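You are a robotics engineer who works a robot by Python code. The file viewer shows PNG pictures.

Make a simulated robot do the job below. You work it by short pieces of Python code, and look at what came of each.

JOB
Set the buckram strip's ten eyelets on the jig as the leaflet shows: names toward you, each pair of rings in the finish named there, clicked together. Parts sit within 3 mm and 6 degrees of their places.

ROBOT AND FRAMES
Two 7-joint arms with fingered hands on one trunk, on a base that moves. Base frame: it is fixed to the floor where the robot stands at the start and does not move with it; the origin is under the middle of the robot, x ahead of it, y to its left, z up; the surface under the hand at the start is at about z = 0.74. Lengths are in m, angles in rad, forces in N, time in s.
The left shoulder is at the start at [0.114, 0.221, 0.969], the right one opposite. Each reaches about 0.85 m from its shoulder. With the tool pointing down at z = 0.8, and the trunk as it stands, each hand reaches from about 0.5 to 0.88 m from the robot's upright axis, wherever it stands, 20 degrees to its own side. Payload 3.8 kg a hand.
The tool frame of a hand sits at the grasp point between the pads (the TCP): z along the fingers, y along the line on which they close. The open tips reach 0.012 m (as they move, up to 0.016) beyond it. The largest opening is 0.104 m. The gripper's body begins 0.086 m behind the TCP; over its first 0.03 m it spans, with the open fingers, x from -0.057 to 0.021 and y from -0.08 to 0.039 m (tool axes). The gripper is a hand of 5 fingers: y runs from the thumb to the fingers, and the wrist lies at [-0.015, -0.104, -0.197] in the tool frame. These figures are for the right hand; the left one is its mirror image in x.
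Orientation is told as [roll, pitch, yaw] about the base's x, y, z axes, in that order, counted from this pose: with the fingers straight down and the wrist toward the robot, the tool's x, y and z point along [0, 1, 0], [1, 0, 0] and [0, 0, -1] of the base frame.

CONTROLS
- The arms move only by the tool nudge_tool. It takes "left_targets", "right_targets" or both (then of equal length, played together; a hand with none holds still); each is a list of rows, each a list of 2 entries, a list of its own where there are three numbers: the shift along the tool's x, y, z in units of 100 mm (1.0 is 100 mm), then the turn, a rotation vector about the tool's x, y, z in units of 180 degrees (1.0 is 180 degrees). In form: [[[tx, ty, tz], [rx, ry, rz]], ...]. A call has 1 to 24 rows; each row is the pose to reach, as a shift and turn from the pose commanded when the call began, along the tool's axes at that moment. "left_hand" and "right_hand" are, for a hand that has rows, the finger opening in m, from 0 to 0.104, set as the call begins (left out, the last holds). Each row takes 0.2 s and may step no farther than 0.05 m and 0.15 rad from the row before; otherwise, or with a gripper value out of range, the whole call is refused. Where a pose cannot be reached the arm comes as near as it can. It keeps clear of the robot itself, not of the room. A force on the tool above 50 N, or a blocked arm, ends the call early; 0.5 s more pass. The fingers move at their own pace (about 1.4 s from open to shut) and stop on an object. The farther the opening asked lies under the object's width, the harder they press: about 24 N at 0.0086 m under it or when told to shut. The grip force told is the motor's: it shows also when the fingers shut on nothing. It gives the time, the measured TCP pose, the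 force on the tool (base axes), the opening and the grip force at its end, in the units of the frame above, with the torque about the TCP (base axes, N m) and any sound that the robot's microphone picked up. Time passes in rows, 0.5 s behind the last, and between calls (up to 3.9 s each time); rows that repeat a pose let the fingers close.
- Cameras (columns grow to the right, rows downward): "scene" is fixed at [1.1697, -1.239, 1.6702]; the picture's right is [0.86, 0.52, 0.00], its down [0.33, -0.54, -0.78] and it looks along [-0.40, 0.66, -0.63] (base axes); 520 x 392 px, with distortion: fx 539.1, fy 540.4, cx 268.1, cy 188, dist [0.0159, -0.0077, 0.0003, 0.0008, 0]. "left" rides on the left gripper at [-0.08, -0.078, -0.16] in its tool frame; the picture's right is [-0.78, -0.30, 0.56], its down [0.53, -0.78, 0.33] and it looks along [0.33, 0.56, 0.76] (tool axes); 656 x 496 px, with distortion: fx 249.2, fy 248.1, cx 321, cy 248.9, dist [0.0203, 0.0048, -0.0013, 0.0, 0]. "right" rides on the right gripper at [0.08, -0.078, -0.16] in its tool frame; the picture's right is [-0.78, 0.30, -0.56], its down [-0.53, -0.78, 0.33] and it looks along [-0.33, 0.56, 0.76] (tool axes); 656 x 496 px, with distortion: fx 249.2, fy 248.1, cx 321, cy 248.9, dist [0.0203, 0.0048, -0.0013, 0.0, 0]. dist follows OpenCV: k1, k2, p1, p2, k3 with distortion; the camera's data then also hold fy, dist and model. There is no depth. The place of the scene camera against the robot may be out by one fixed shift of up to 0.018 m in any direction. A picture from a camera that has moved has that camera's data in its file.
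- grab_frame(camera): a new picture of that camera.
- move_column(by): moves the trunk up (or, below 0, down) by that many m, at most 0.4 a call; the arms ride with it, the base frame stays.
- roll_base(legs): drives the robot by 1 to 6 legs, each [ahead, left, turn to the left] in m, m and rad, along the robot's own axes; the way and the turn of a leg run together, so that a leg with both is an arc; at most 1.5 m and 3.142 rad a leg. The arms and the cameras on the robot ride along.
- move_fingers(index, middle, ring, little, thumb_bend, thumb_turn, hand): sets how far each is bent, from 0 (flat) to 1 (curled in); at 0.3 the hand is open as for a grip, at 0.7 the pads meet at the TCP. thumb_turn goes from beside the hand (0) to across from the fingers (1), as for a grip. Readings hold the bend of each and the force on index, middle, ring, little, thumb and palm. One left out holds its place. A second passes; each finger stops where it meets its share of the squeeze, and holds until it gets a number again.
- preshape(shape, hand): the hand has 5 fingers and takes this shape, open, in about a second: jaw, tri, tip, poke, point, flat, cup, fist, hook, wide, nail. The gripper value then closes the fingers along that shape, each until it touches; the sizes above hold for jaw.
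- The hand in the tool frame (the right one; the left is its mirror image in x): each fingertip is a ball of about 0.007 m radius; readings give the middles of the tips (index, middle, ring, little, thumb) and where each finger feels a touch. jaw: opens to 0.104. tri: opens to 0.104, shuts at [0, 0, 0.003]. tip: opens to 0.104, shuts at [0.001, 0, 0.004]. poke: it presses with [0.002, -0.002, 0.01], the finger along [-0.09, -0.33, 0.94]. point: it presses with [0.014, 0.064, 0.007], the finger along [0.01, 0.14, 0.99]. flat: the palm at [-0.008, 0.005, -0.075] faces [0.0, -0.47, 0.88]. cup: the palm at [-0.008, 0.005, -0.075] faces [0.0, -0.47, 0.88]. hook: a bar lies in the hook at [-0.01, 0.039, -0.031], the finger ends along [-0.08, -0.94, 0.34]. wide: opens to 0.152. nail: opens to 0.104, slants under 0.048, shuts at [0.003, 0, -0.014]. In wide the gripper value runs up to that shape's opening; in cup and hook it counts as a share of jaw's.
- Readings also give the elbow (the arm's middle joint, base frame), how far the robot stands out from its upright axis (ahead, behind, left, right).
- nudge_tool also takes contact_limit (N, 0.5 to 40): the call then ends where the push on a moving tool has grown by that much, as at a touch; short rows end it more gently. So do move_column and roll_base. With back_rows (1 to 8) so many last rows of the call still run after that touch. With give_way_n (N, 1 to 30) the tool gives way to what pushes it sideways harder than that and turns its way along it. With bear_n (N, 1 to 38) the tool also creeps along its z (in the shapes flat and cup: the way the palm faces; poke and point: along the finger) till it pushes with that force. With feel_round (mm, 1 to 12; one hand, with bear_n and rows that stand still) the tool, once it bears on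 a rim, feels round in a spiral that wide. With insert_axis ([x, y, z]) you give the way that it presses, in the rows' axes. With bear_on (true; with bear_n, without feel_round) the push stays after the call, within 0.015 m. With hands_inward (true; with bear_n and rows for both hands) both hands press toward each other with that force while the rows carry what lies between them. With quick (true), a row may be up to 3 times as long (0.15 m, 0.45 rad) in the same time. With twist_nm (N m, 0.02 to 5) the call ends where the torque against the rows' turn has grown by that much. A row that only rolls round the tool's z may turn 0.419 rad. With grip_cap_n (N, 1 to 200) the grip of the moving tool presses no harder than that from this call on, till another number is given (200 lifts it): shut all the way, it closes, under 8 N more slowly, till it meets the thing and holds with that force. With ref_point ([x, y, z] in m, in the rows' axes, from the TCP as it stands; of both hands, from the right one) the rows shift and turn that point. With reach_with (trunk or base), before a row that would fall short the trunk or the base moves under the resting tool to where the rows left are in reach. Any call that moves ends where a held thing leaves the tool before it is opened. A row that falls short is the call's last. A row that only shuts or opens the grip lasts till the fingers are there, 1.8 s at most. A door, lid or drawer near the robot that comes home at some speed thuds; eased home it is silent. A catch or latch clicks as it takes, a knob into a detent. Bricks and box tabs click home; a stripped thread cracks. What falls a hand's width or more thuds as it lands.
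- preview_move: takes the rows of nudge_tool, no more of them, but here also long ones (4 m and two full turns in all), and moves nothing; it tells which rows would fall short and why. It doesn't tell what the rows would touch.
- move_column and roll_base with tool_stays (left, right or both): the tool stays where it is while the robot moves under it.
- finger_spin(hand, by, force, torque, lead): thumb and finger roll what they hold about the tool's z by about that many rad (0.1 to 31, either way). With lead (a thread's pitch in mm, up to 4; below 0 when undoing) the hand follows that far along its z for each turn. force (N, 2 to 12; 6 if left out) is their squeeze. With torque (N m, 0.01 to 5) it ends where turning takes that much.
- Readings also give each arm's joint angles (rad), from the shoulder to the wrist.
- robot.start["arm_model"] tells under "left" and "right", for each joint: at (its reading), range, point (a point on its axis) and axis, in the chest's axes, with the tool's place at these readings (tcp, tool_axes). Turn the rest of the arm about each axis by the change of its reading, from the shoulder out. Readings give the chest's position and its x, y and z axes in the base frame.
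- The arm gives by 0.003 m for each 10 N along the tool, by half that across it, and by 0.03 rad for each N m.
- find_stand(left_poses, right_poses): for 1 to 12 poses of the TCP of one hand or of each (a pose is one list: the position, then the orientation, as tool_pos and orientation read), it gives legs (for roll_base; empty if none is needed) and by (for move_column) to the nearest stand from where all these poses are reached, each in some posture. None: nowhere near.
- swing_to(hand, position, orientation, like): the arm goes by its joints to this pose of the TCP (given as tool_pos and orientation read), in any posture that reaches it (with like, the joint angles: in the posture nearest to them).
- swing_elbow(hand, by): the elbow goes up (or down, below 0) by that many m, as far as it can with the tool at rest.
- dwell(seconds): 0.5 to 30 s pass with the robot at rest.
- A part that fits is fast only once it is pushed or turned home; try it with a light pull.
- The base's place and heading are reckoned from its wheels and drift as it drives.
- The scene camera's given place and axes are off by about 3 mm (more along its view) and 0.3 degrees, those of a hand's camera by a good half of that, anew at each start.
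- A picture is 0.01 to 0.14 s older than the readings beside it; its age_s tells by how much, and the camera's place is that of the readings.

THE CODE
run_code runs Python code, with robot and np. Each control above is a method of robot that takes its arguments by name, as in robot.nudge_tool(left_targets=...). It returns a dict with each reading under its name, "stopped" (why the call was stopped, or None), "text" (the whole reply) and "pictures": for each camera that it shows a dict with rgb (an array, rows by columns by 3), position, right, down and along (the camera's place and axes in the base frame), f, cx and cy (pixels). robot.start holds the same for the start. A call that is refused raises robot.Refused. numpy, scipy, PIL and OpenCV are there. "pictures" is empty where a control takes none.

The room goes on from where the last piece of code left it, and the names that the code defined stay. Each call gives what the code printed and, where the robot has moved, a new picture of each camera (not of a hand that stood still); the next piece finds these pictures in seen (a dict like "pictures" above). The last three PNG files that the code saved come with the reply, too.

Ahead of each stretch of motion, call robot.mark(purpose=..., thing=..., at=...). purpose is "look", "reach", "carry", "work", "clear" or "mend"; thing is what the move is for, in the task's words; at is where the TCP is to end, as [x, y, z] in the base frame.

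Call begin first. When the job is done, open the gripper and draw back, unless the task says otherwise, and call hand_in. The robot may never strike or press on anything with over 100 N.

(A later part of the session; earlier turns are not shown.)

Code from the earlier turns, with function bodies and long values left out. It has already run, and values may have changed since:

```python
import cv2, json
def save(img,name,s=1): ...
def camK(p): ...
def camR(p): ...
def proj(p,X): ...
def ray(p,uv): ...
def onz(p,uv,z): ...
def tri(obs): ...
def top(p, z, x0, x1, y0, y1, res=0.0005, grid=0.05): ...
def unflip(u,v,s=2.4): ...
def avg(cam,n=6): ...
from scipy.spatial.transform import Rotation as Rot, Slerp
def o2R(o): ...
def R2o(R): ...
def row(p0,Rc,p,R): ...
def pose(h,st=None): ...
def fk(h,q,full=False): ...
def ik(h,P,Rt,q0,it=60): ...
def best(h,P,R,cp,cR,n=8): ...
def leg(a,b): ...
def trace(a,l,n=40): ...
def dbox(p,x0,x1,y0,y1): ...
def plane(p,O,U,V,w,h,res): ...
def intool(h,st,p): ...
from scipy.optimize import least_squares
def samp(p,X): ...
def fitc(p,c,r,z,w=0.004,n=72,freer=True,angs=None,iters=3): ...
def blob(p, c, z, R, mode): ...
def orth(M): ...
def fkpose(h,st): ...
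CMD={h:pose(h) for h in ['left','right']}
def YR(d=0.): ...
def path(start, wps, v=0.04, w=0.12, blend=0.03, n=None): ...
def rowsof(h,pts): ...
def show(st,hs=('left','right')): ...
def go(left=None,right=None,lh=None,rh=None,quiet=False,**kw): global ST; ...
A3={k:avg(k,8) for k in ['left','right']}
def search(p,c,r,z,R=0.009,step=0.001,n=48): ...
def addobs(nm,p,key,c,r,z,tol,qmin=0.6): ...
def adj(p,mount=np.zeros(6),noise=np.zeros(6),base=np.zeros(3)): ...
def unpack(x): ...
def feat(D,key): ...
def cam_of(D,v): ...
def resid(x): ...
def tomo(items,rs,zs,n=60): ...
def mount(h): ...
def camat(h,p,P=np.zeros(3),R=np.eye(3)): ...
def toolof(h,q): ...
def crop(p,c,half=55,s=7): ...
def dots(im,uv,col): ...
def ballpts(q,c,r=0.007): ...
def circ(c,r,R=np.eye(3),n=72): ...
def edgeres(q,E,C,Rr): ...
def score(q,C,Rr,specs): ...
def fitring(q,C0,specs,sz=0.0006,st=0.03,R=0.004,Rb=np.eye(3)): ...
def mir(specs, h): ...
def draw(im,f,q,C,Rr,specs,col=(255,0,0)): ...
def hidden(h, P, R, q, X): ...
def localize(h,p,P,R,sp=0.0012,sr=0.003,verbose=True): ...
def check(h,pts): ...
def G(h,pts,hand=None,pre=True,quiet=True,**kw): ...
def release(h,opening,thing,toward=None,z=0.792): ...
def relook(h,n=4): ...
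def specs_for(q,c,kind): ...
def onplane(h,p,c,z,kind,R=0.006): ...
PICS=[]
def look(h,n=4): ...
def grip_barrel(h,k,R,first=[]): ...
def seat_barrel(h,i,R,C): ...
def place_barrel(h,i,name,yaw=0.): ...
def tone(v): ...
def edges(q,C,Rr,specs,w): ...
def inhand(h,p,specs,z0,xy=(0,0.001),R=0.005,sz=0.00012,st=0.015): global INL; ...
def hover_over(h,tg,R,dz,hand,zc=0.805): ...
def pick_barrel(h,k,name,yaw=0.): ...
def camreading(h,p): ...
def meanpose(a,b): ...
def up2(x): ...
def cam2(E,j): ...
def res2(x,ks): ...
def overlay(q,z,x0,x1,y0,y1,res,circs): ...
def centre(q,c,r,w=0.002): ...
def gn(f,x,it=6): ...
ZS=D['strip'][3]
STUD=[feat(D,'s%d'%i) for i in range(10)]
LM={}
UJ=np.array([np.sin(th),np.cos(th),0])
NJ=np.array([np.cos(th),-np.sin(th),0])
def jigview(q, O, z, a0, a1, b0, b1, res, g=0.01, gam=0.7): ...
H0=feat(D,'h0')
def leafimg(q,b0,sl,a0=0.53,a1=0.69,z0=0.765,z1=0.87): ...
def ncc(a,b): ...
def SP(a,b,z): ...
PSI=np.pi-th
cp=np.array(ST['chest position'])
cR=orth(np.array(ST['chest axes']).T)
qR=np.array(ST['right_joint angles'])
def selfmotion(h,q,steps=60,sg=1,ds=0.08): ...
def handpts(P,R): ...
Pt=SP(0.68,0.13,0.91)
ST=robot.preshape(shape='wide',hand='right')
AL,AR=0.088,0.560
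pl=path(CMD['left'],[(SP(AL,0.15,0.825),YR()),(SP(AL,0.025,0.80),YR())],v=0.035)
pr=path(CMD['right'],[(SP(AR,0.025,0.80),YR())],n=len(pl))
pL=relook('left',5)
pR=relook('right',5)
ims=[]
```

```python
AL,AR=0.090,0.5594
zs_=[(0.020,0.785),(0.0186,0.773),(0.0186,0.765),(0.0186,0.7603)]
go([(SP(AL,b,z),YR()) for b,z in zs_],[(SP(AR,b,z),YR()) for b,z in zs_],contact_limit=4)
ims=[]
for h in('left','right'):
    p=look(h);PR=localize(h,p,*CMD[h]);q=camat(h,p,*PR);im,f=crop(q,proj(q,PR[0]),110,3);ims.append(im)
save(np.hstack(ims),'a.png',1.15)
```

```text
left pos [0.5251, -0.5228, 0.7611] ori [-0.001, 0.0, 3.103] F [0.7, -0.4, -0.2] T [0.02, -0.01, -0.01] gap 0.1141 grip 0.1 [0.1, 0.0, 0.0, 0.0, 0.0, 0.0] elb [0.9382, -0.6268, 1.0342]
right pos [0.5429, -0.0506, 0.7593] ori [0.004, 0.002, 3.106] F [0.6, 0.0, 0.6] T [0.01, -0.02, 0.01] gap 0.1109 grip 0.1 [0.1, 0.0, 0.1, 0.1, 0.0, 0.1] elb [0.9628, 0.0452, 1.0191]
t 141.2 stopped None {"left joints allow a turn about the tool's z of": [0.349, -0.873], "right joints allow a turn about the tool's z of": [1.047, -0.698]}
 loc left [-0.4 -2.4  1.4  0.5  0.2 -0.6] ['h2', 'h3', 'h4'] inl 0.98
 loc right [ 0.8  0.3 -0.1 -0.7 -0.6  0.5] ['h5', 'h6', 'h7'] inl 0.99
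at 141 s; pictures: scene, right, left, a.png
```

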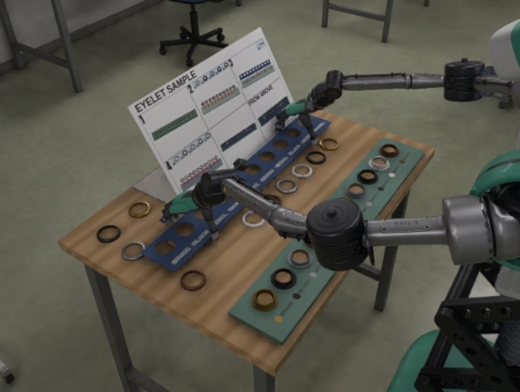

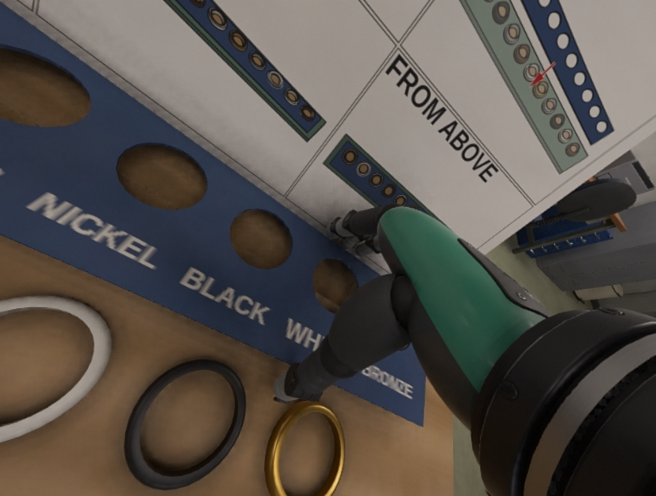

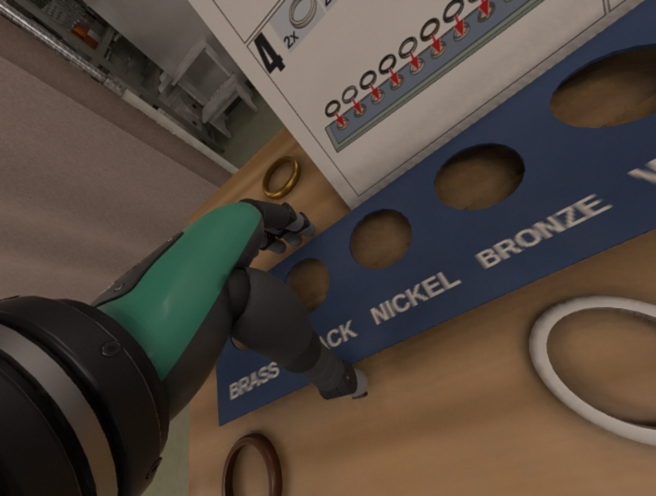

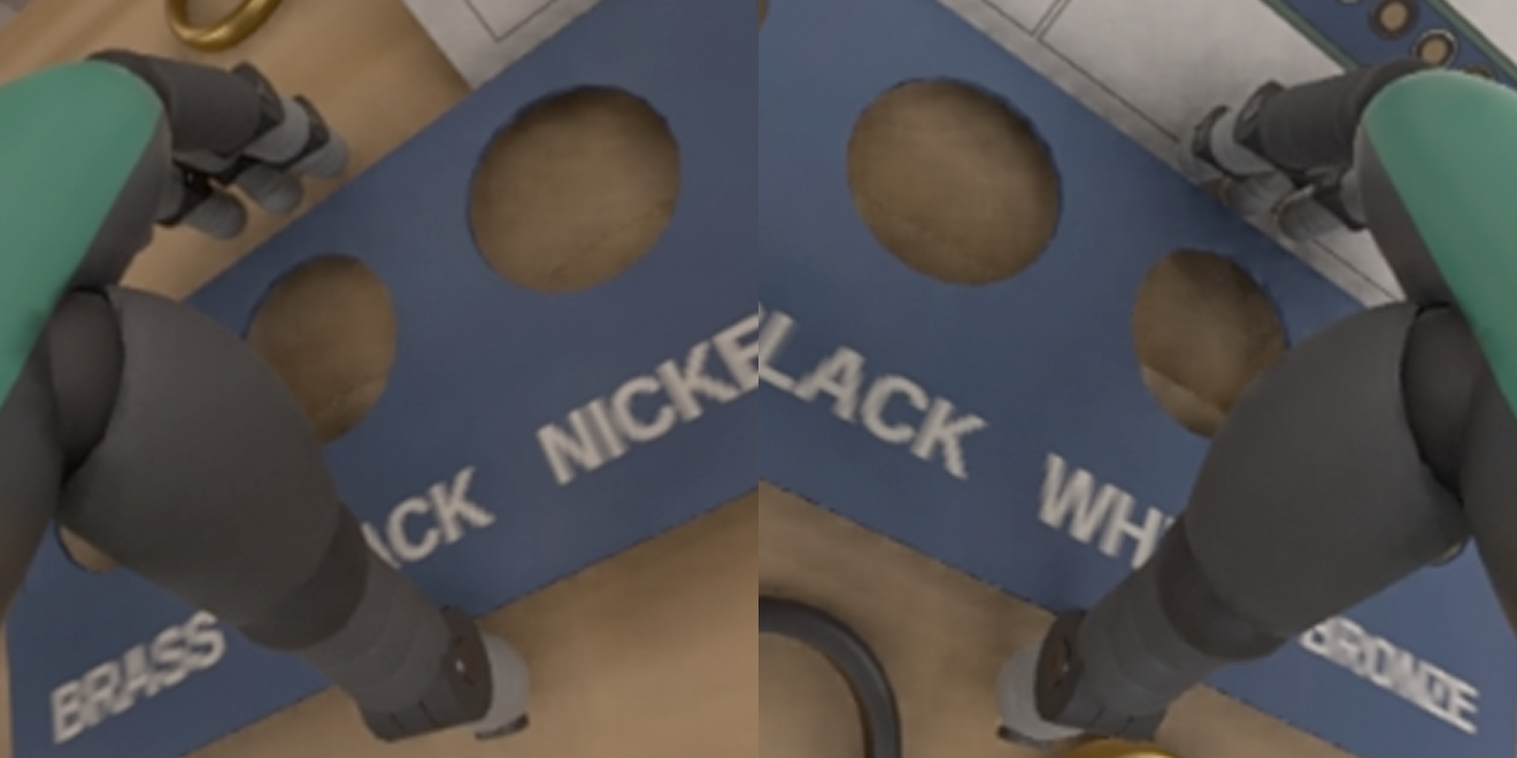

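```python
for h in('left','right'):CMD[h]=localize(h,PICS[-2 if h=='left' else -1][1],*CMD[h],verbose=False)
l=(np.r_[CMD['left'][0][:2],0.7601],CMD['left'][1])
go([l]*5,[CMD['right']]*5,0.088,0.088,grip_cap_n=12)
for h in('left','right'):print(ST[h+'_fingertips'])
ims=[]
for h in('left','right'):
    p=look(h);PR=localize(h,p,*CMD[h]);q=camat(h,p,*PR);im,f=crop(q,proj(q,PR[0]),110,3);ims.append(im)
save(np.hstack(ims),'a.png',1.15)
```

```text
left pos [0.5251, -0.5223, 0.7614] ori [-0.003, 0.0, 3.103] F [0.3, -0.1, 3.6] T [0.01, -0.19, 0.0] gap 0.0977 grip 12.0 [6.8, 4.5, 1.0, 0.0, 12.2, 0.0] elb [0.9342, -0.6249, 1.0315]
right pos [0.5445, -0.05, 0.7632] ori [0.006, 0.0, 3.107] F [-2.0, -0.6, 3.4] T [-0.01, -0.07, 0.0] gap 0.1004 grip 11.9 [8.7, 2.9, 0.7, 0.0, 11.0, 0.0] elb [0.9622, 0.0431, 1.0201]
t 142.7 stopped None {'left_mean force': [-0.79, 0.5, 2.23], 'left_touch': [[-0.006, 0.0518, 0.0034], [0.0097, 0.0519, 0.0041], [0.0274, 0.0522, 0.0034], None, [0.0001, -0.0535, 0.003]], 'right_mean force': [-0.22, -0.24, 2.01], 'right_touch': [[0.0047, 0.0526, 0.0045], [-0.0106, 0.0515, 0.0053], [-0.0281, 0.0519, 0.0056], None, [0.0, -0.054, 0.0052]], "left joints allow a turn about the tool's z of": [0.349, -0.873], "right joints allow a turn about the tool's z of": [1.047, -0.698]}
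[[-0.0055, 0.057, 0.0028], [0.0113, 0.0565, 0.0037], [0.0285, 0.056, 0.0006], [0.0432, 0.0502, -0.0145], [-0.0002, -0.0591, 0.0022]]
[[0.0058, 0.0562, 0.0028], [-0.0105, 0.0586, 0.0045], [-0.0282, 0.0566, 0.0002], [-0.043, 0.0527, -0.0163], [0.0002, -0.0577, 0.0017]]
 loc left [-1.5  0.8  2.   1.6  0.3  1.1] ['h2', 'h3', 'h4'] inl 0.99
 loc right [-2.5  0.2  3.  -2.   0.3  0.1] ['h5', 'h6', 'h7'] inl 0.99
at 143 s; pictures: scene, right, left, a.png
```

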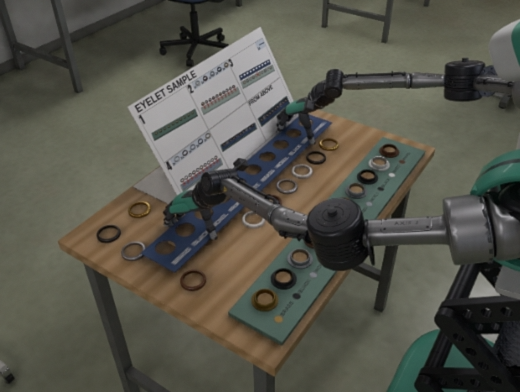

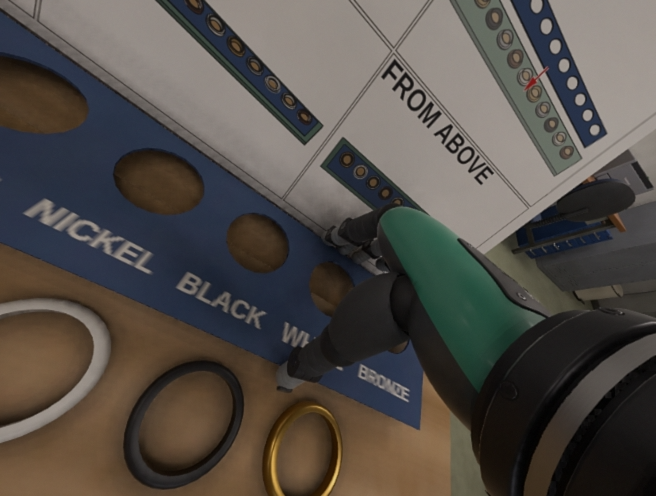

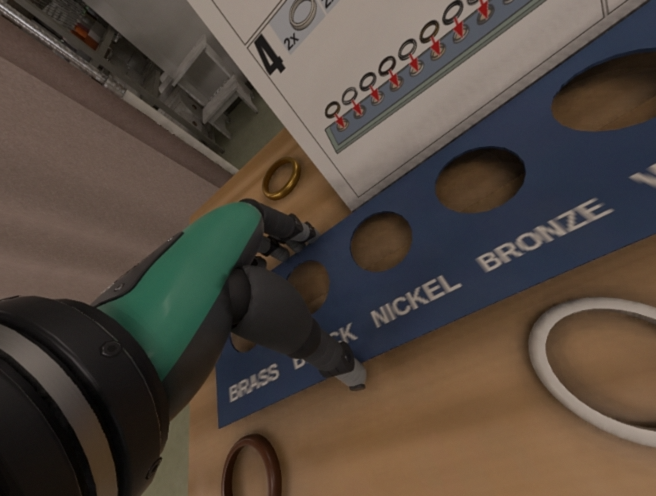

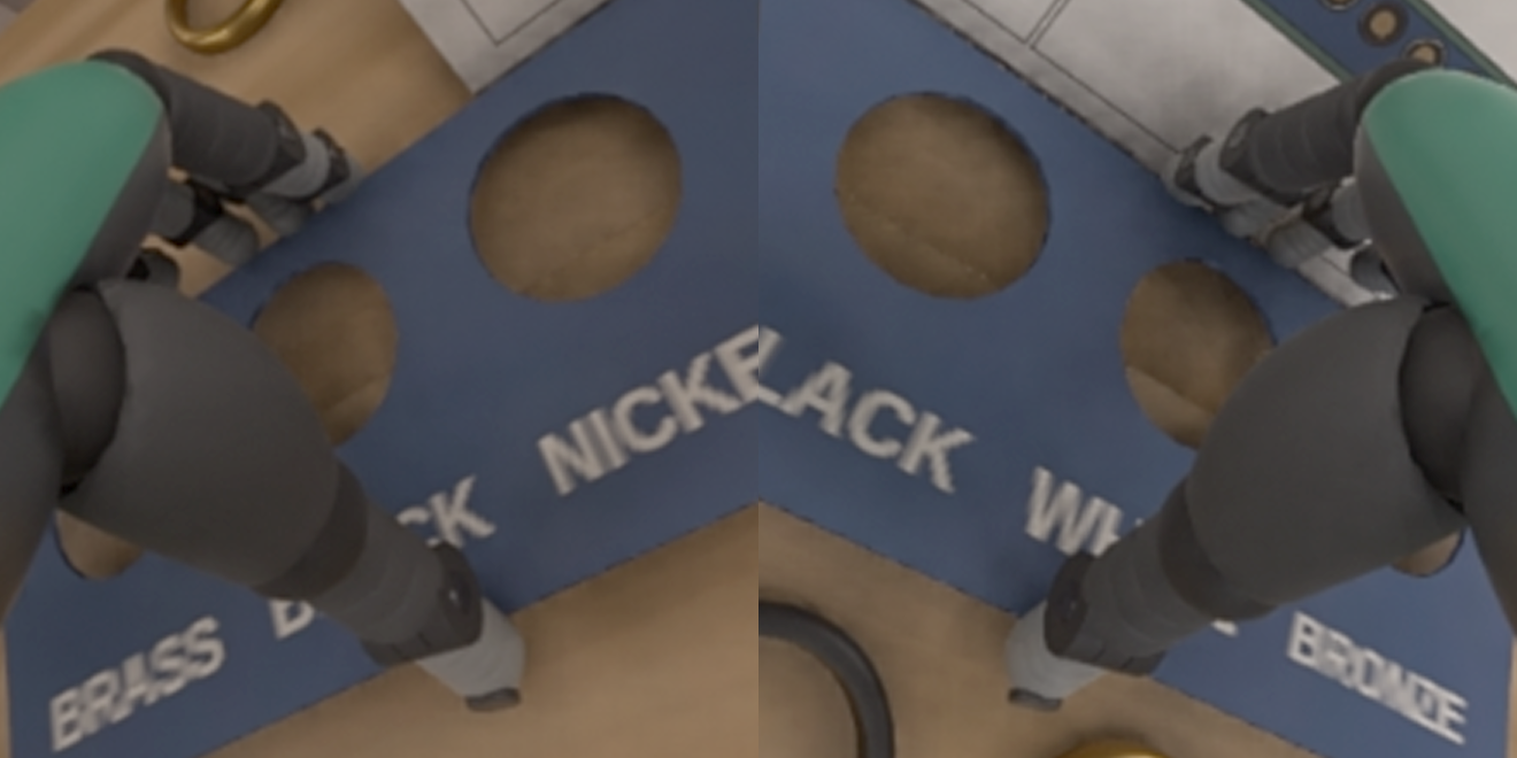

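```python
def strip_in_hand(h,p,prior=None,verbose=True):
    # pose of the strip (origin: hole 1 on its top face; axes: toward me, along the row, up) in the tool frame
    q=camat(h,p);idx=[1,2,3,4] if h=='left' else [5,6,7,8];ref=0.072*(2 if h=='left' else 7)
    O0,R0_=prior;c0=O0+R0_[:,1]*ref;x=np.zeros(6)
    mk=lambda x:(c0+x[:3],Rot.from_rotvec(x[3:]).as_matrix()@R0_)
    for w in(0.004,0.002,0.0012):
        c,R=mk(x);EE=[]
        for i in idx:
            C=c+R[:,1]*(0.072*i-ref);E=edges(q,C,R,[(0.024,0,0,360,0.0003)],w)
            if len(E):
                m=~hidden2(h,q,q['position']+np.array([e[0] for e in E])*0.2);E=[e for e,k in zip(E,m) if k]
            if len(E)>15:EE.append((i,E))
        def res(x):
            c,R=mk(x);return np.concatenate([edgeres(q,E,c+R[:,1]*(0.072*i-ref),R) for i,E in EE])
        rob=lambda r:np.sign(r)*np.sqrt(2*np.log1p(r*r/2))
        x=least_squares(lambda x:np.r_[rob(res(x))*0.3,x[:3]/0.003,x[3:]/0.01],x,x_scale=0.001).x
    c,R=mk(x);O=c-R[:,1]*ref
    if verbose:print(h,'hole at',(c*1e3).round(1),'turn',(Rot.from_matrix(R@TS.T).as_rotvec()*1e3).round(1),'inl %.2f'%np.mean(np.abs(res(x))<1.5))
    return O,R
def hidden2(h,q,X):
    uv=proj(q,X);u=uv[...,0] if h=='left' else 642-uv[...,0]
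    poly=np.array([[-50,280],[90,285],[210,190],[270,192],[322,222],[322,245],[262,272],[305,295],[330,335],[375,370],[372,398],[335,398],[290,372],[235,350],[185,420],[160,520],[-50,520]],np.float32)
    return np.array([cv2.pointPolygonTest(poly,(float(a),float(b)),False)>0 for a,b in zip(u.ravel(),uv[...,1].ravel())])
RJ=np.c_[NJ,UJ,[0,0,1.]];TS=YR().T@RJ
SH={}
for h,k in(('left',-2),('right',-1)):
    P,R=localize(h,PICS[k][1],*CMD[h],verbose=False);SH[h]=strip_in_hand(h,PICS[k][1],(R.T@(H0-P),R.T@RJ))
robot.mark(purpose='carry',thing='buckram strip onto the barrel rings',at=list(np.r_[(STUD[0]+UJ*AR+NJ*0.0173)[:2],0.768]))
def both(dl,dr=None,**kw):
    dr=dl if dr is None else dr
    return go([(CMD['left'][0]+d,CMD['left'][1]) for d in dl],[(CMD['right'][0]+d,CMD['right'][1]) for d in dr],**kw)
both([np.array([0,0,z])+NJ*b for z,b in[(0.004,0),(0.010,0),(0.017,0.001),(0.022,0.002)]])
for h in('left','right'):SH[h]=strip_in_hand(h,look(h),SH[h])
```

```text
left hole at [-55.5  16.7   2.1] turn [-0.4  3.   0.3] inl 0.97
right hole at [56.3 16.8  3.3] turn [-1.4 -4.8  3.5] inl 0.95
left pos [0.525, -0.5216, 0.7749] ori [-0.001, 0.0, 3.103] F [-0.4, -1.2, -0.2] T [-0.01, 0.02, -0.02] gap 0.0838 grip 12.0 [0.0, 0.0, 0.1, 0.1, 0.0, 0.0] elb [0.9396, -0.6341, 1.0365]
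right pos [0.5441, -0.0506, 0.7761] ori [0.004, 0.002, 3.107] F [-0.7, 0.5, -0.2] T [0.0, 0.0, 0.0] gap 0.0908 grip 12.2 [0.0, 0.1, 0.0, 0.0, 0.1, 0.0] elb [0.9624, 0.0503, 1.0222]
t 143.9 stopped stopped in row 4 (right hand): the held thing left the tool; the commanded pose is now the measured one {"left joints allow a turn about the tool's z of": [0.524, -0.873], "right joints allow a turn about the tool's z of": [1.047, -0.698], 'stopped in row 4 (right hand)': 'the held thing left the tool; the commanded pose is now the measured one'}
left hole at [-55.7  18.4   0.7] turn [ 2.9 -1.9 -6.5] inl 0.52
right hole at [57.1 19.   1.9] turn [-2.5 -2.7  3.8] inl 0.47
at 144 s; pictures: scene, right, left
```

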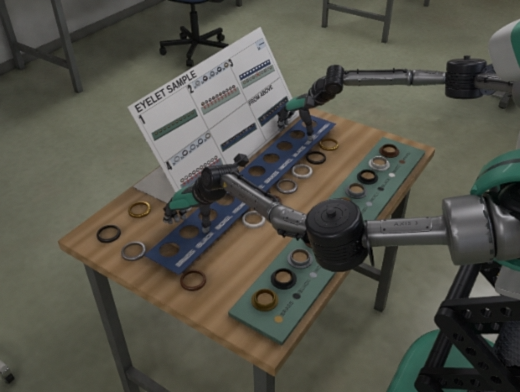

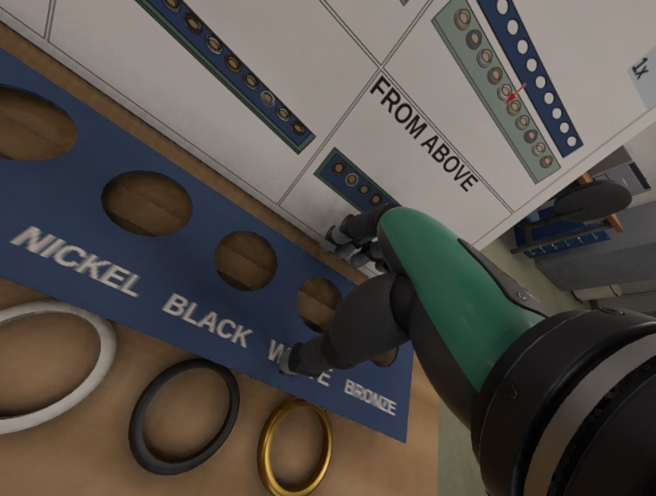

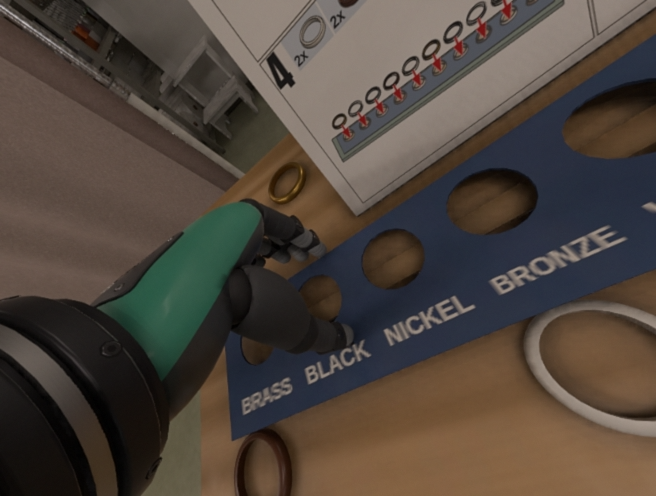

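```python
for h in('left','right'):CMD[h]=pose(h);print(ST[h+'_fingertips'],ST[h+'_bend'])
ims=[]
Lp=[(i,P_) for i,P_ in enumerate(PICS) if P_[0]=='left']
sel=[(Lp[-3][1][1],[0,-0.0641,-0.0012],[-0.0062,0.0632,0.]),(Lp[-2][1][1],[0,-0.0588,0.0022],[-0.0057,0.057,0.0028]),(A3['left'],[0,-0.0365,0.003],[-0.009,0.0362,0.0038]),(Lp[2][1][1],[0,-0.027,0.003],[-0.009,0.027,0.004])]
rows_=[[],[]]
for p,tt,ti in sel:
    q=camat('left',p)
    for j,(c,sg) in enumerate(((tt,-1),(ti,1))):
        c=np.array(c);im,f=crop(q,proj(q,c)-[15,8],30,6);dots(im,f(proj(q,ballpts(q,c,0.006))),(255,0,0))
        for ang,col in((-40,(0,0,255)),(-20,(0,255,255)),(0,(0,255,0)),(20,(255,255,0)),(40,(255,0,255))):
            d=np.array([0,sg*np.sin(np.radians(ang)),np.cos(np.radians(ang))]);dots(im,f(proj(q,c-d*np.arange(0,0.025,0.002)[:,None])),col)
        rows_[j].append(im)
save(np.vstack([np.hstack(r) for r in rows_]),'a.png')
sc2=avg('scene',8);save(sc2['rgb'][70:300,110:370],'b.png',5)
```

```text
[[-0.006, 0.0404, 0.0058], [0.0113, 0.0469, 0.0041], [0.0274, 0.0538, 0.0019], [0.0429, 0.0521, -0.0163], [0.0002, -0.0334, 0.0044]] [0.43, 0.39, 0.34, 0.37, 0.39, 1.0]
[[0.0057, 0.0472, 0.0042], [-0.0112, 0.0511, 0.0043], [-0.0267, 0.0518, -0.0001], [-0.0435, 0.052, -0.0156], [-0.0005, -0.0428, 0.0052]] [0.38, 0.36, 0.36, 0.37, 0.35, 0.98]
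at 144 s; pictures: a.png, b.png
```

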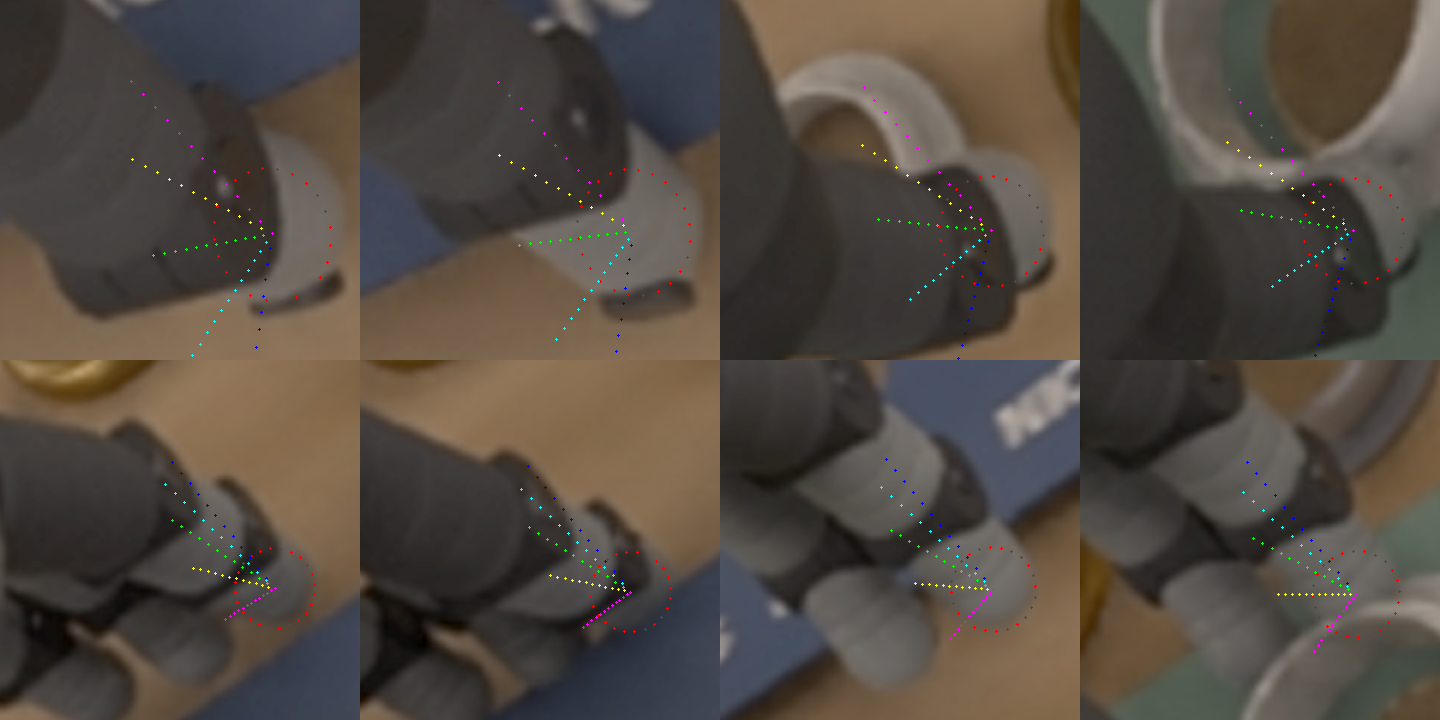

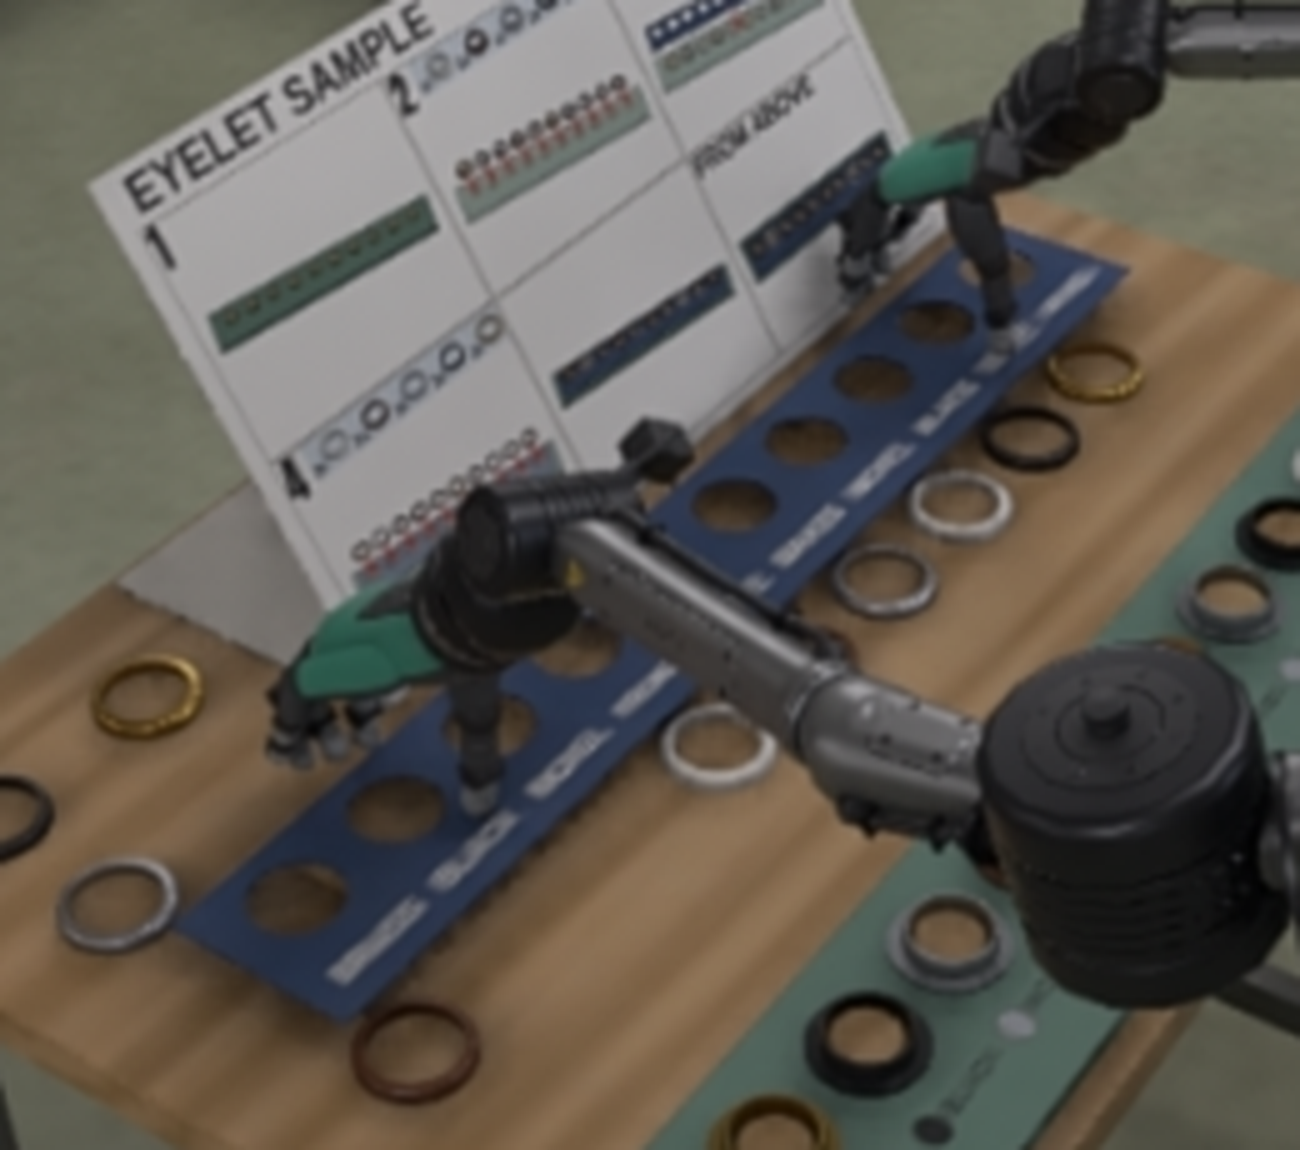

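```python
def findstrip(h,p,P,R,guess,idx):
    q=camat(h,p,P,R);out={}
    for i in idx:
        c=guess+UJ*0.072*i;c=np.r_[search(q,c,0.024,ZS,0.014),ZS];f=centre(q,c,0.024,0.003)
        if f:out[i]=f[0];print(h,i,(((f[0]-H0)@UJ-0.072*i)*1e3).round(1),((f[0]-H0)@NJ*1e3).round(1),round(f[1]*1e3,2))
    return out,q
HH={};ims=[]
for h,idx,a in(('left',[2,3],0.17),('right',[6,7],0.48)):
    p=look(h);CMD[h]=meanpose(pose(h),camreading(h,p));o,q=findstrip(h,p,*CMD[h],H0+NJ*0.012,idx);HH.update(o)
    ims.append(jigview(q,H0,ZS,a-0.23,a+0.23,-0.06,0.14,0.00032)[:620,:1430])
save(np.vstack(ims),'a.png')
```

```text
left 2 -0.9 12.8 24.17
left 3 -0.7 13.1 24.1
right 6 -0.3 14.8 24.03
right 7 -0.4 15.0 24.02
at 144 s; pictures: a.png
```

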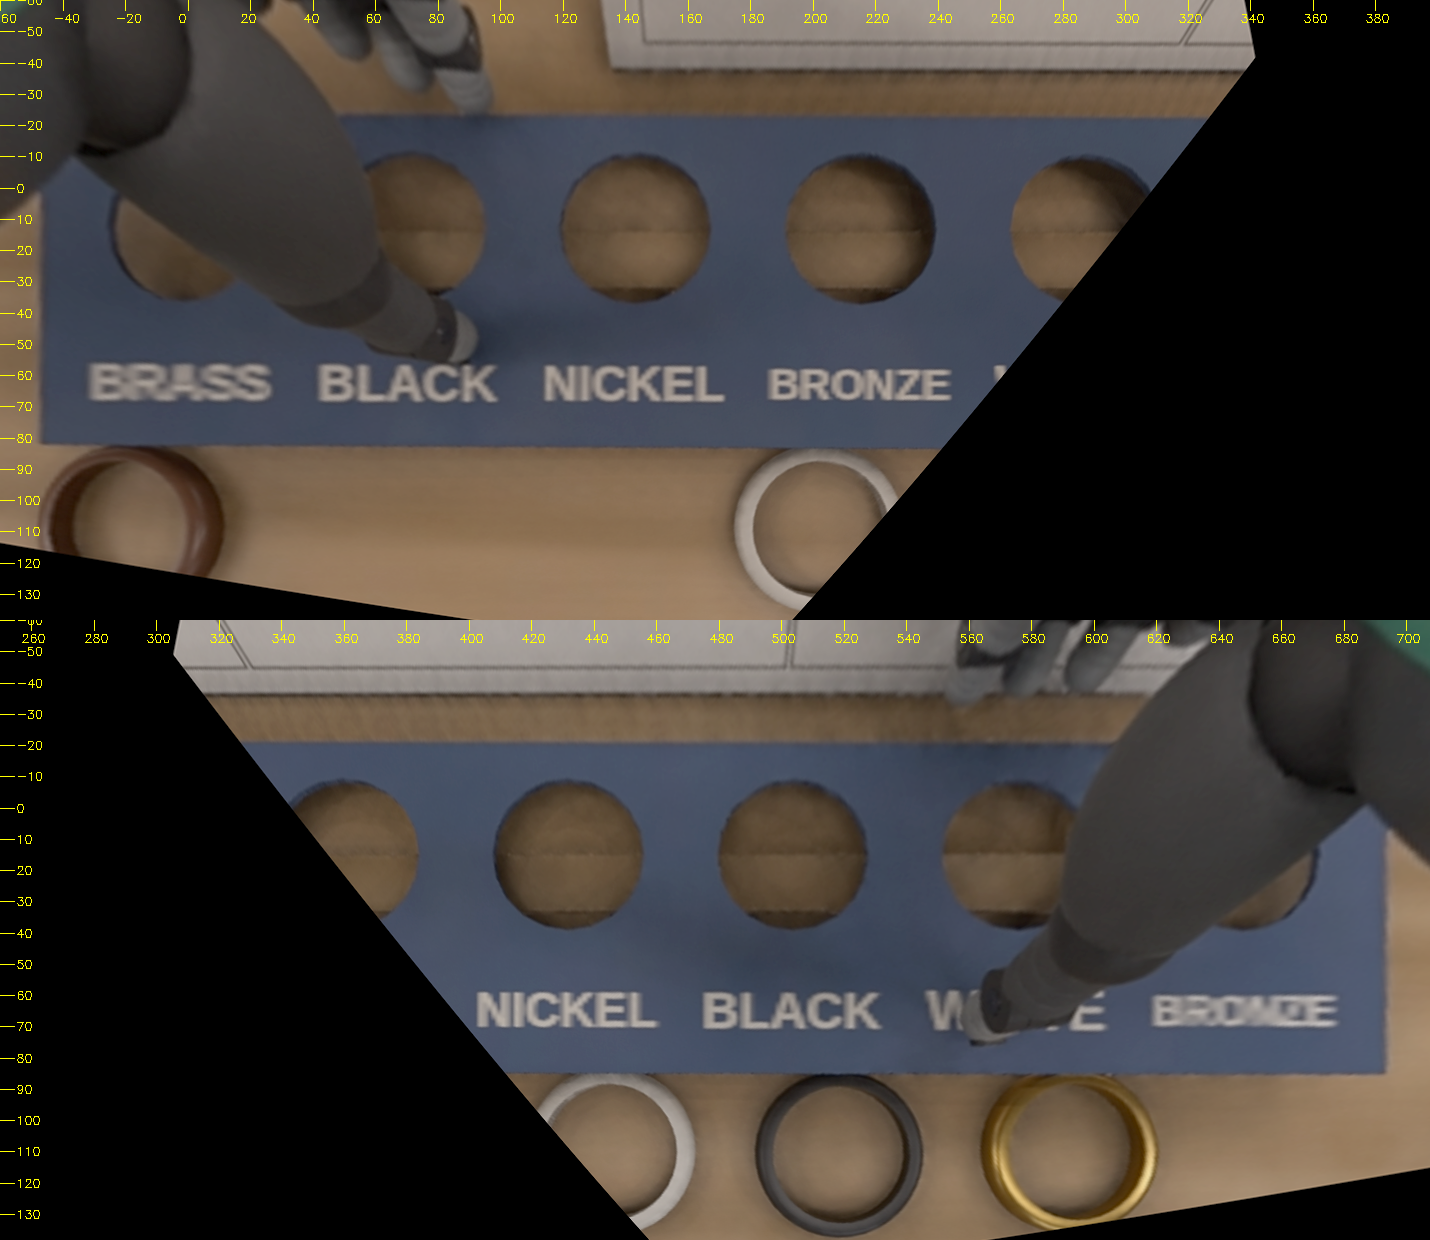

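```python
hb=np.polyfit(list(HH),[(HH[i]-H0)@NJ for i in HH],1);ha=np.mean([(HH[i]-H0)@UJ-0.072*i for i in HH])
HOLE=lambda i:SP(ha+0.072*i,np.polyval(hb,i),ZS)
for i in range(10):LM['h%d'%i]=(HOLE(i),0.024,.0003)
IH={'left':1,'right':9}
GP={h:np.r_[(HOLE(IH[h])+NJ*0.0460)[:2],0.7610] for h in IH}
robot.mark(purpose='mend',thing='buckram strip that slipped: a new grip by its holes',at=list(GP['right']))
pr=path(CMD['right'],[(CMD['right'][0]+[0.01,0.01,0.02],YR()),(GP['right']+[0,0,0.037],YR())],v=0.035);pl=path(CMD['left'],[(CMD['left'][0]+[0.005,0,0.02],YR()),(GP['left']+[0,0,0.037],YR())],n=len(pr))
check('left',pl);check('right',pr);go(pl,pr,0.104,0.104,quiet=True)
robot.preshape(shape='tri',hand='left');ST=robot.preshape(shape='tri',hand='right');show(ST)
pL=relook('left',5);pR=relook('right',5)
```

```text
left pos [0.5662, -0.5393, 0.798] ori [-0.001, 0.0, 3.103] F [-0.2, -0.2, 0.4] T [0.03, 0.0, -0.01] gap 0.0967 grip 0.0 [0.0, 0.0, 0.0, 0.0, 0.1, 0.0] elb [0.9675, -0.6898, 1.0478]
right pos [0.591, 0.0369, 0.7985] ori [0.002, 0.001, 3.106] F [0.2, 0.6, 0.1] T [0.03, -0.01, 0.01] gap 0.0984 grip 0.0 [0.0, 0.0, 0.0, 0.0, 0.0, 0.1] elb [1.0157, 0.1206, 1.0305]
t 147.7 stopped None 
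 loc left [ 0.   0.2  0.8 -0.4  0.4 -2.6] ['h2', 'h3', 'h4'] inl 0.96
 loc right [ 1.8  0.3  0.7 -3.2 -0.1 -1.1] ['h6', 'h7', 'h8'] inl 0.99
at 154 s; pictures: scene, right, left
```

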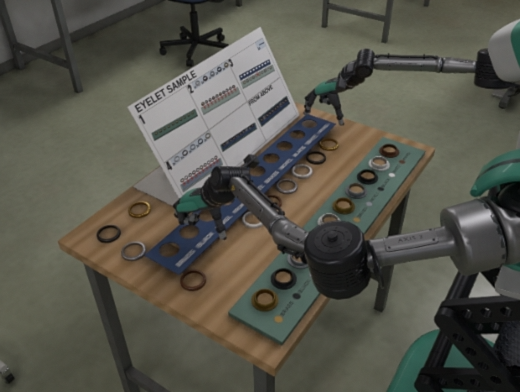

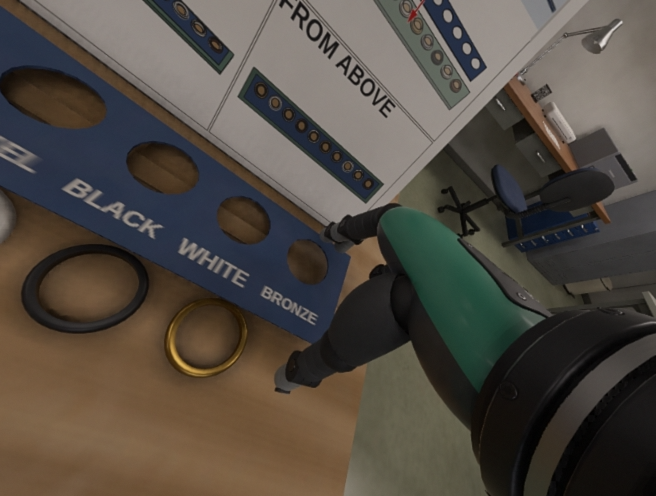

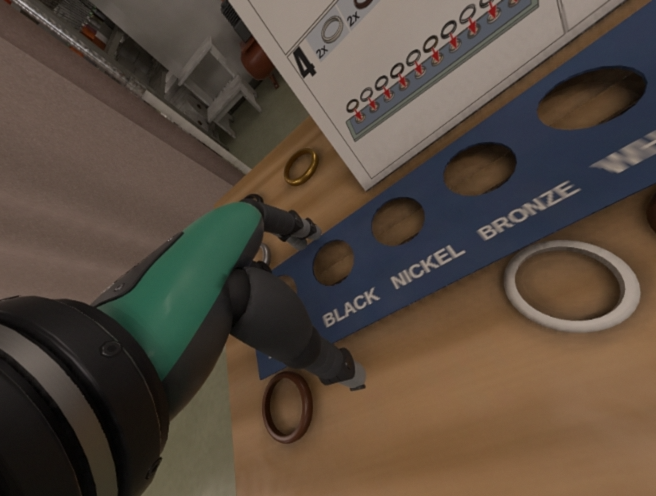

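```python
go(*[[(GP[h]+[0,0,dz],YR()) for dz in(0.033,0.026,0.020,0.016)] for h in('left','right')],0.055,0.055,quiet=True)
pL=relook('left',4);pR=relook('right',4)
go(*[[(GP[h]+[0,0,dz],YR()) for dz in(0.011,0.006,0.002,0)] for h in('left','right')],contact_limit=3)
ims=[]
for h in('left','right'):
    print(ST[h+'_fingertips']);p=look(h);PR=localize(h,p,*CMD[h]);q=camat(h,p,*PR);im,f=crop(q,proj(q,PR[0]),75,5);ims.append(im)
save(np.hstack(ims),'a.png')
```

```text
loc left [ 0.1 -0.5 -0.2 -1.5 -0.3 -2.3] ['h2', 'h3', 'h4'] inl 0.93
 loc right [-0.2 -0.1 -0.3  1.4 -0.1  0. ] ['h6', 'h7', 'h8'] inl 0.95
left pos [0.5648, -0.5387, 0.7608] ori [0.0, 0.001, 3.114] F [-0.3, 0.0, -0.7] T [0.03, 0.0, -0.02] gap 0.0544 grip 0.1 [0.1, 0.1, 0.1, 0.0, 0.0, 0.0] elb [0.969, -0.6813, 1.0301]
right pos [0.5884, 0.0351, 0.7599] ori [-0.003, -0.004, 3.106] F [-0.5, -0.2, -0.3] T [-0.03, -0.01, 0.04] gap 0.0549 grip 0.2 [0.0, 0.0, 0.0, 0.1, 0.1, 0.0] elb [1.0117, 0.1092, 1.0238]
t 158.8 stopped None {"left joints allow a turn about the tool's z of": [0.873, -1.222], "right joints allow a turn about the tool's z of": [1.396, -0.873]}
[[-0.0087, 0.035, 0.0037], [0.0091, 0.0333, 0.0029], [0.0256, -0.0072, -0.0552], [0.0358, -0.008, -0.0609], [-0.0003, -0.0347, 0.0031]]
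 loc left [-0.9 -0.1  0.5  1.5  0.1  2.2] ['h2', 'h3', 'h4'] inl 0.96
[[0.0092, 0.0345, 0.0035], [-0.0084, 0.0348, 0.004], [-0.0247, -0.0071, -0.0556], [-0.0358, -0.009, -0.0624], [-0.0005, -0.0344, 0.0029]]
 loc right [-1.3 -0.6 -0.5  1.4 -0.2 -0.4] ['h6', 'h7', 'h8'] inl 0.99
at 159 s; pictures: scene, right, left, a.png
```

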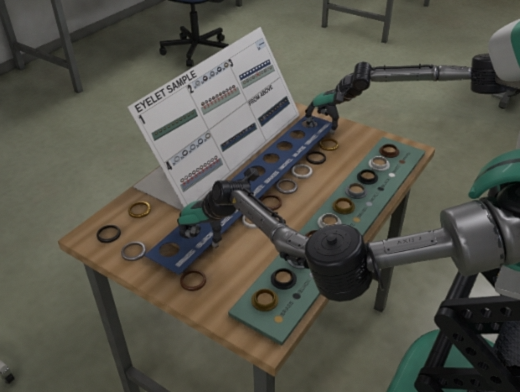

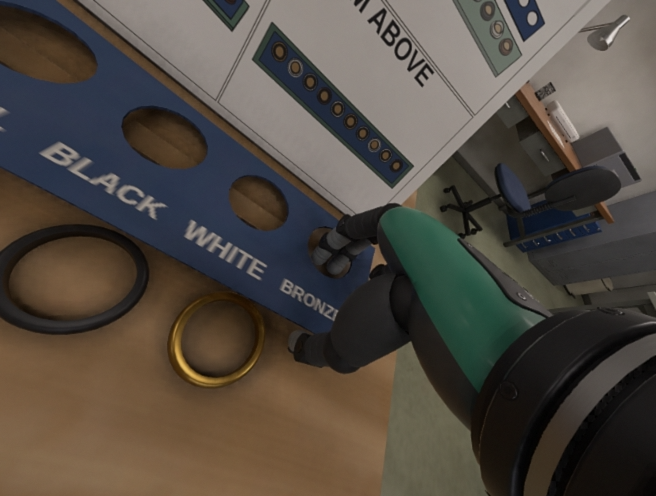

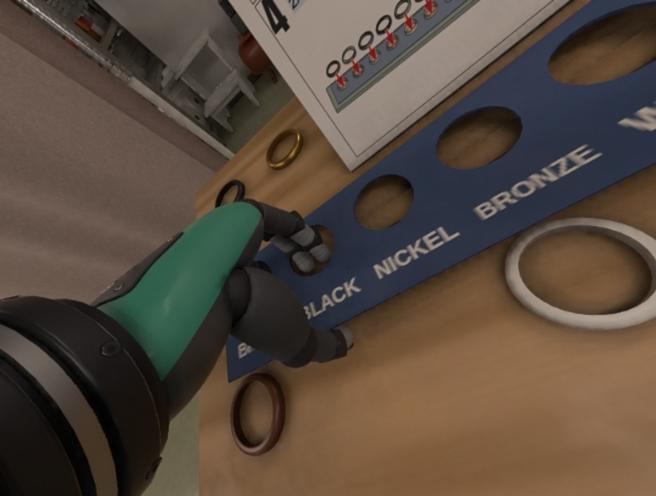

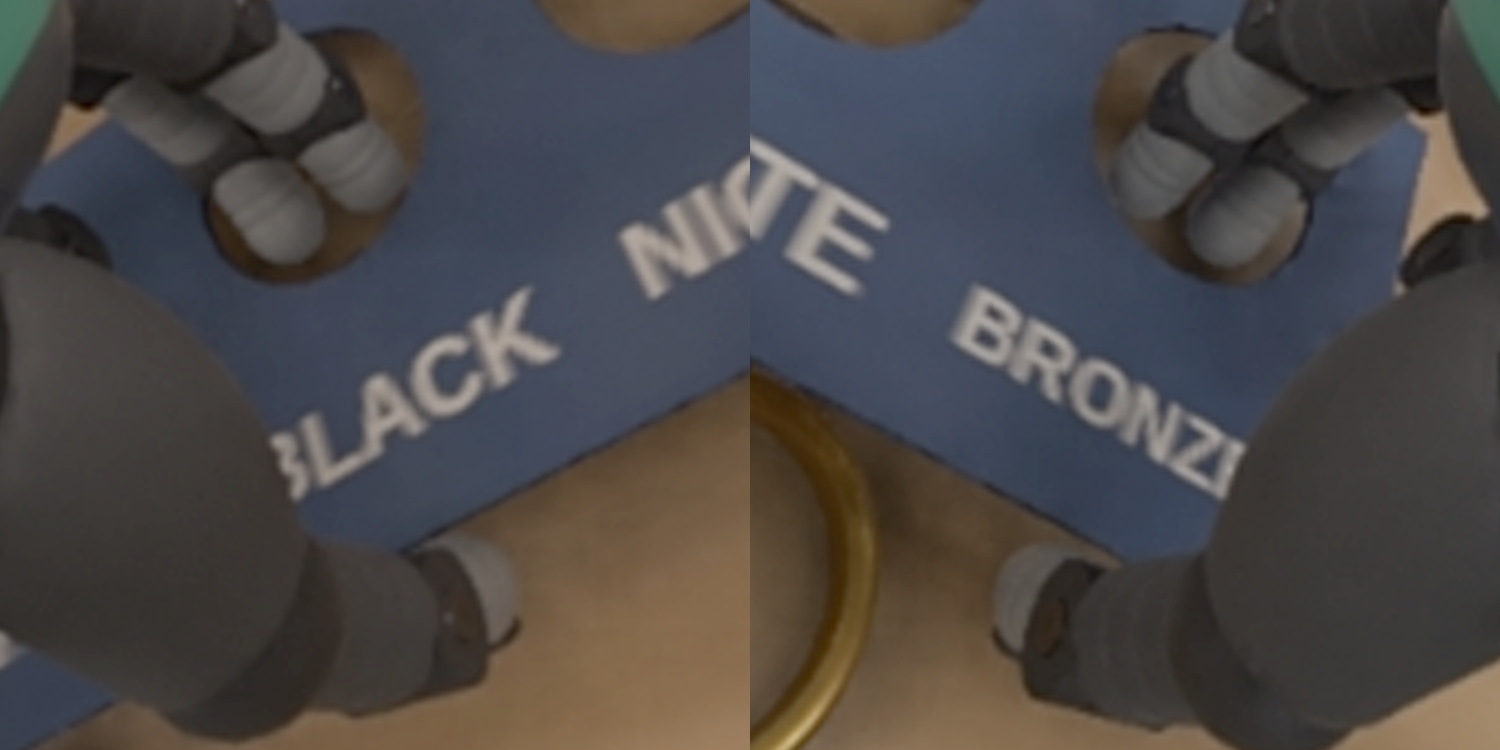

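```python
for h,k in(('left',-2),('right',-1)):CMD[h]=localize(h,PICS[k][1],*CMD[h],verbose=False)
go([CMD['left']],[CMD['right']],0.03,0.03,grip_cap_n=7)
def strip_in_hand(h,p,prior,verbose=True,w0=0.004):
    q=camat(h,p);idx=[2,3,4] if h=='left' else [6,7,8];ref=0.072*(2 if h=='left' else 8)
    O0,R0_=prior;c0=O0+R0_[:,1]*ref;x=np.zeros(6)
    mk=lambda x:(c0+x[:3],Rot.from_rotvec(x[3:]).as_matrix()@R0_)
    for w in(w0,0.002,0.0012):
        c,R=mk(x);EE=[]
        for i in idx:
            E=edges(q,c+R[:,1]*(0.072*i-ref),R,[(0.024,0,0,360,0.0003)],w)
            if len(E)>15:EE.append((i,E))
        def res(x):
            c,R=mk(x);return np.concatenate([edgeres(q,E,c+R[:,1]*(0.072*i-ref),R) for i,E in EE])
        rob=lambda r:np.sign(r)*np.sqrt(2*np.log1p(r*r/2))
        x=least_squares(lambda x:np.r_[rob(res(x))*0.3,x[:3]/0.003,x[3:]/0.02],x,x_scale=0.001).x
    c,R=mk(x);O=c-R[:,1]*ref
    if verbose:print(h,'hole at',(c*1e3).round(1),'turn',(Rot.from_matrix(R@TS.T).as_rotvec()*1e3).round(1),'inl %.2f'%np.mean(np.abs(res(x))<1.5))
    return O,R
ims=[]
for h in('left','right'):
    print(ST[h+'_fingertips']);p=look(h);P,R=CMD[h];SH[h]=strip_in_hand(h,p,(R.T@(HOLE(0)-P),R.T@RJ));q=camat(h,p);ims.append(crop(q,proj(q,np.zeros(3)),75,5)[0])
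save(np.hstack(ims),'a.png')
```

```text
left pos [0.5647, -0.539, 0.7608] ori [0.0, 0.001, 3.114] F [0.5, -0.5, 0.0] T [-0.01, 0.0, 0.0] gap 0.0422 grip 7.4 [3.3, 3.2, 0.1, 0.1, 6.2, 0.0] elb [0.969, -0.6813, 1.0301]
right pos [0.5884, 0.0354, 0.7599] ori [-0.003, -0.004, 3.106] F [-0.7, -0.6, -0.2] T [-0.01, 0.03, 0.03] gap 0.0421 grip 6.7 [4.0, 3.4, 0.0, 0.1, 6.3, 0.0] elb [1.0117, 0.1092, 1.0238]
t 159.9 stopped None {'left_mean force': [-0.04, -0.1, 0.19], 'left_touch': [[-0.0121, 0.0238, 0.0046], [0.0109, 0.0232, 0.0035], None, None, [-0.0001, -0.0225, 0.0026]], 'right_mean force': [-0.26, 0.07, 0.01], 'right_touch': [[0.0122, 0.0246, 0.0043], [-0.0118, 0.0239, 0.0039], None, None, [-0.0003, -0.0241, 0.0034]], "left joints allow a turn about the tool's z of": [0.873, -1.222], "right joints allow a turn about the tool's z of": [1.396, -0.873]}
[[-0.0095, 0.0281, 0.0043], [0.0079, 0.0283, 0.0034], [0.025, -0.0074, -0.0604], [0.036, -0.007, -0.0662], [-0.0006, -0.028, 0.0035]]
left hole at [-72.7  47.5   1.2] turn [ 3.1  1.5 12. ] inl 0.98
[[0.0089, 0.0283, 0.003], [-0.0095, 0.028, 0.0038], [-0.025, -0.0067, -0.0599], [-0.0359, -0.0073, -0.0661], [-0.0006, -0.0284, 0.0032]]
right hole at [71.6 47.6  0.2] turn [4.8 3.2 5.6] inl 0.97
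at 160 s; pictures: scene, right, left, a.png
```

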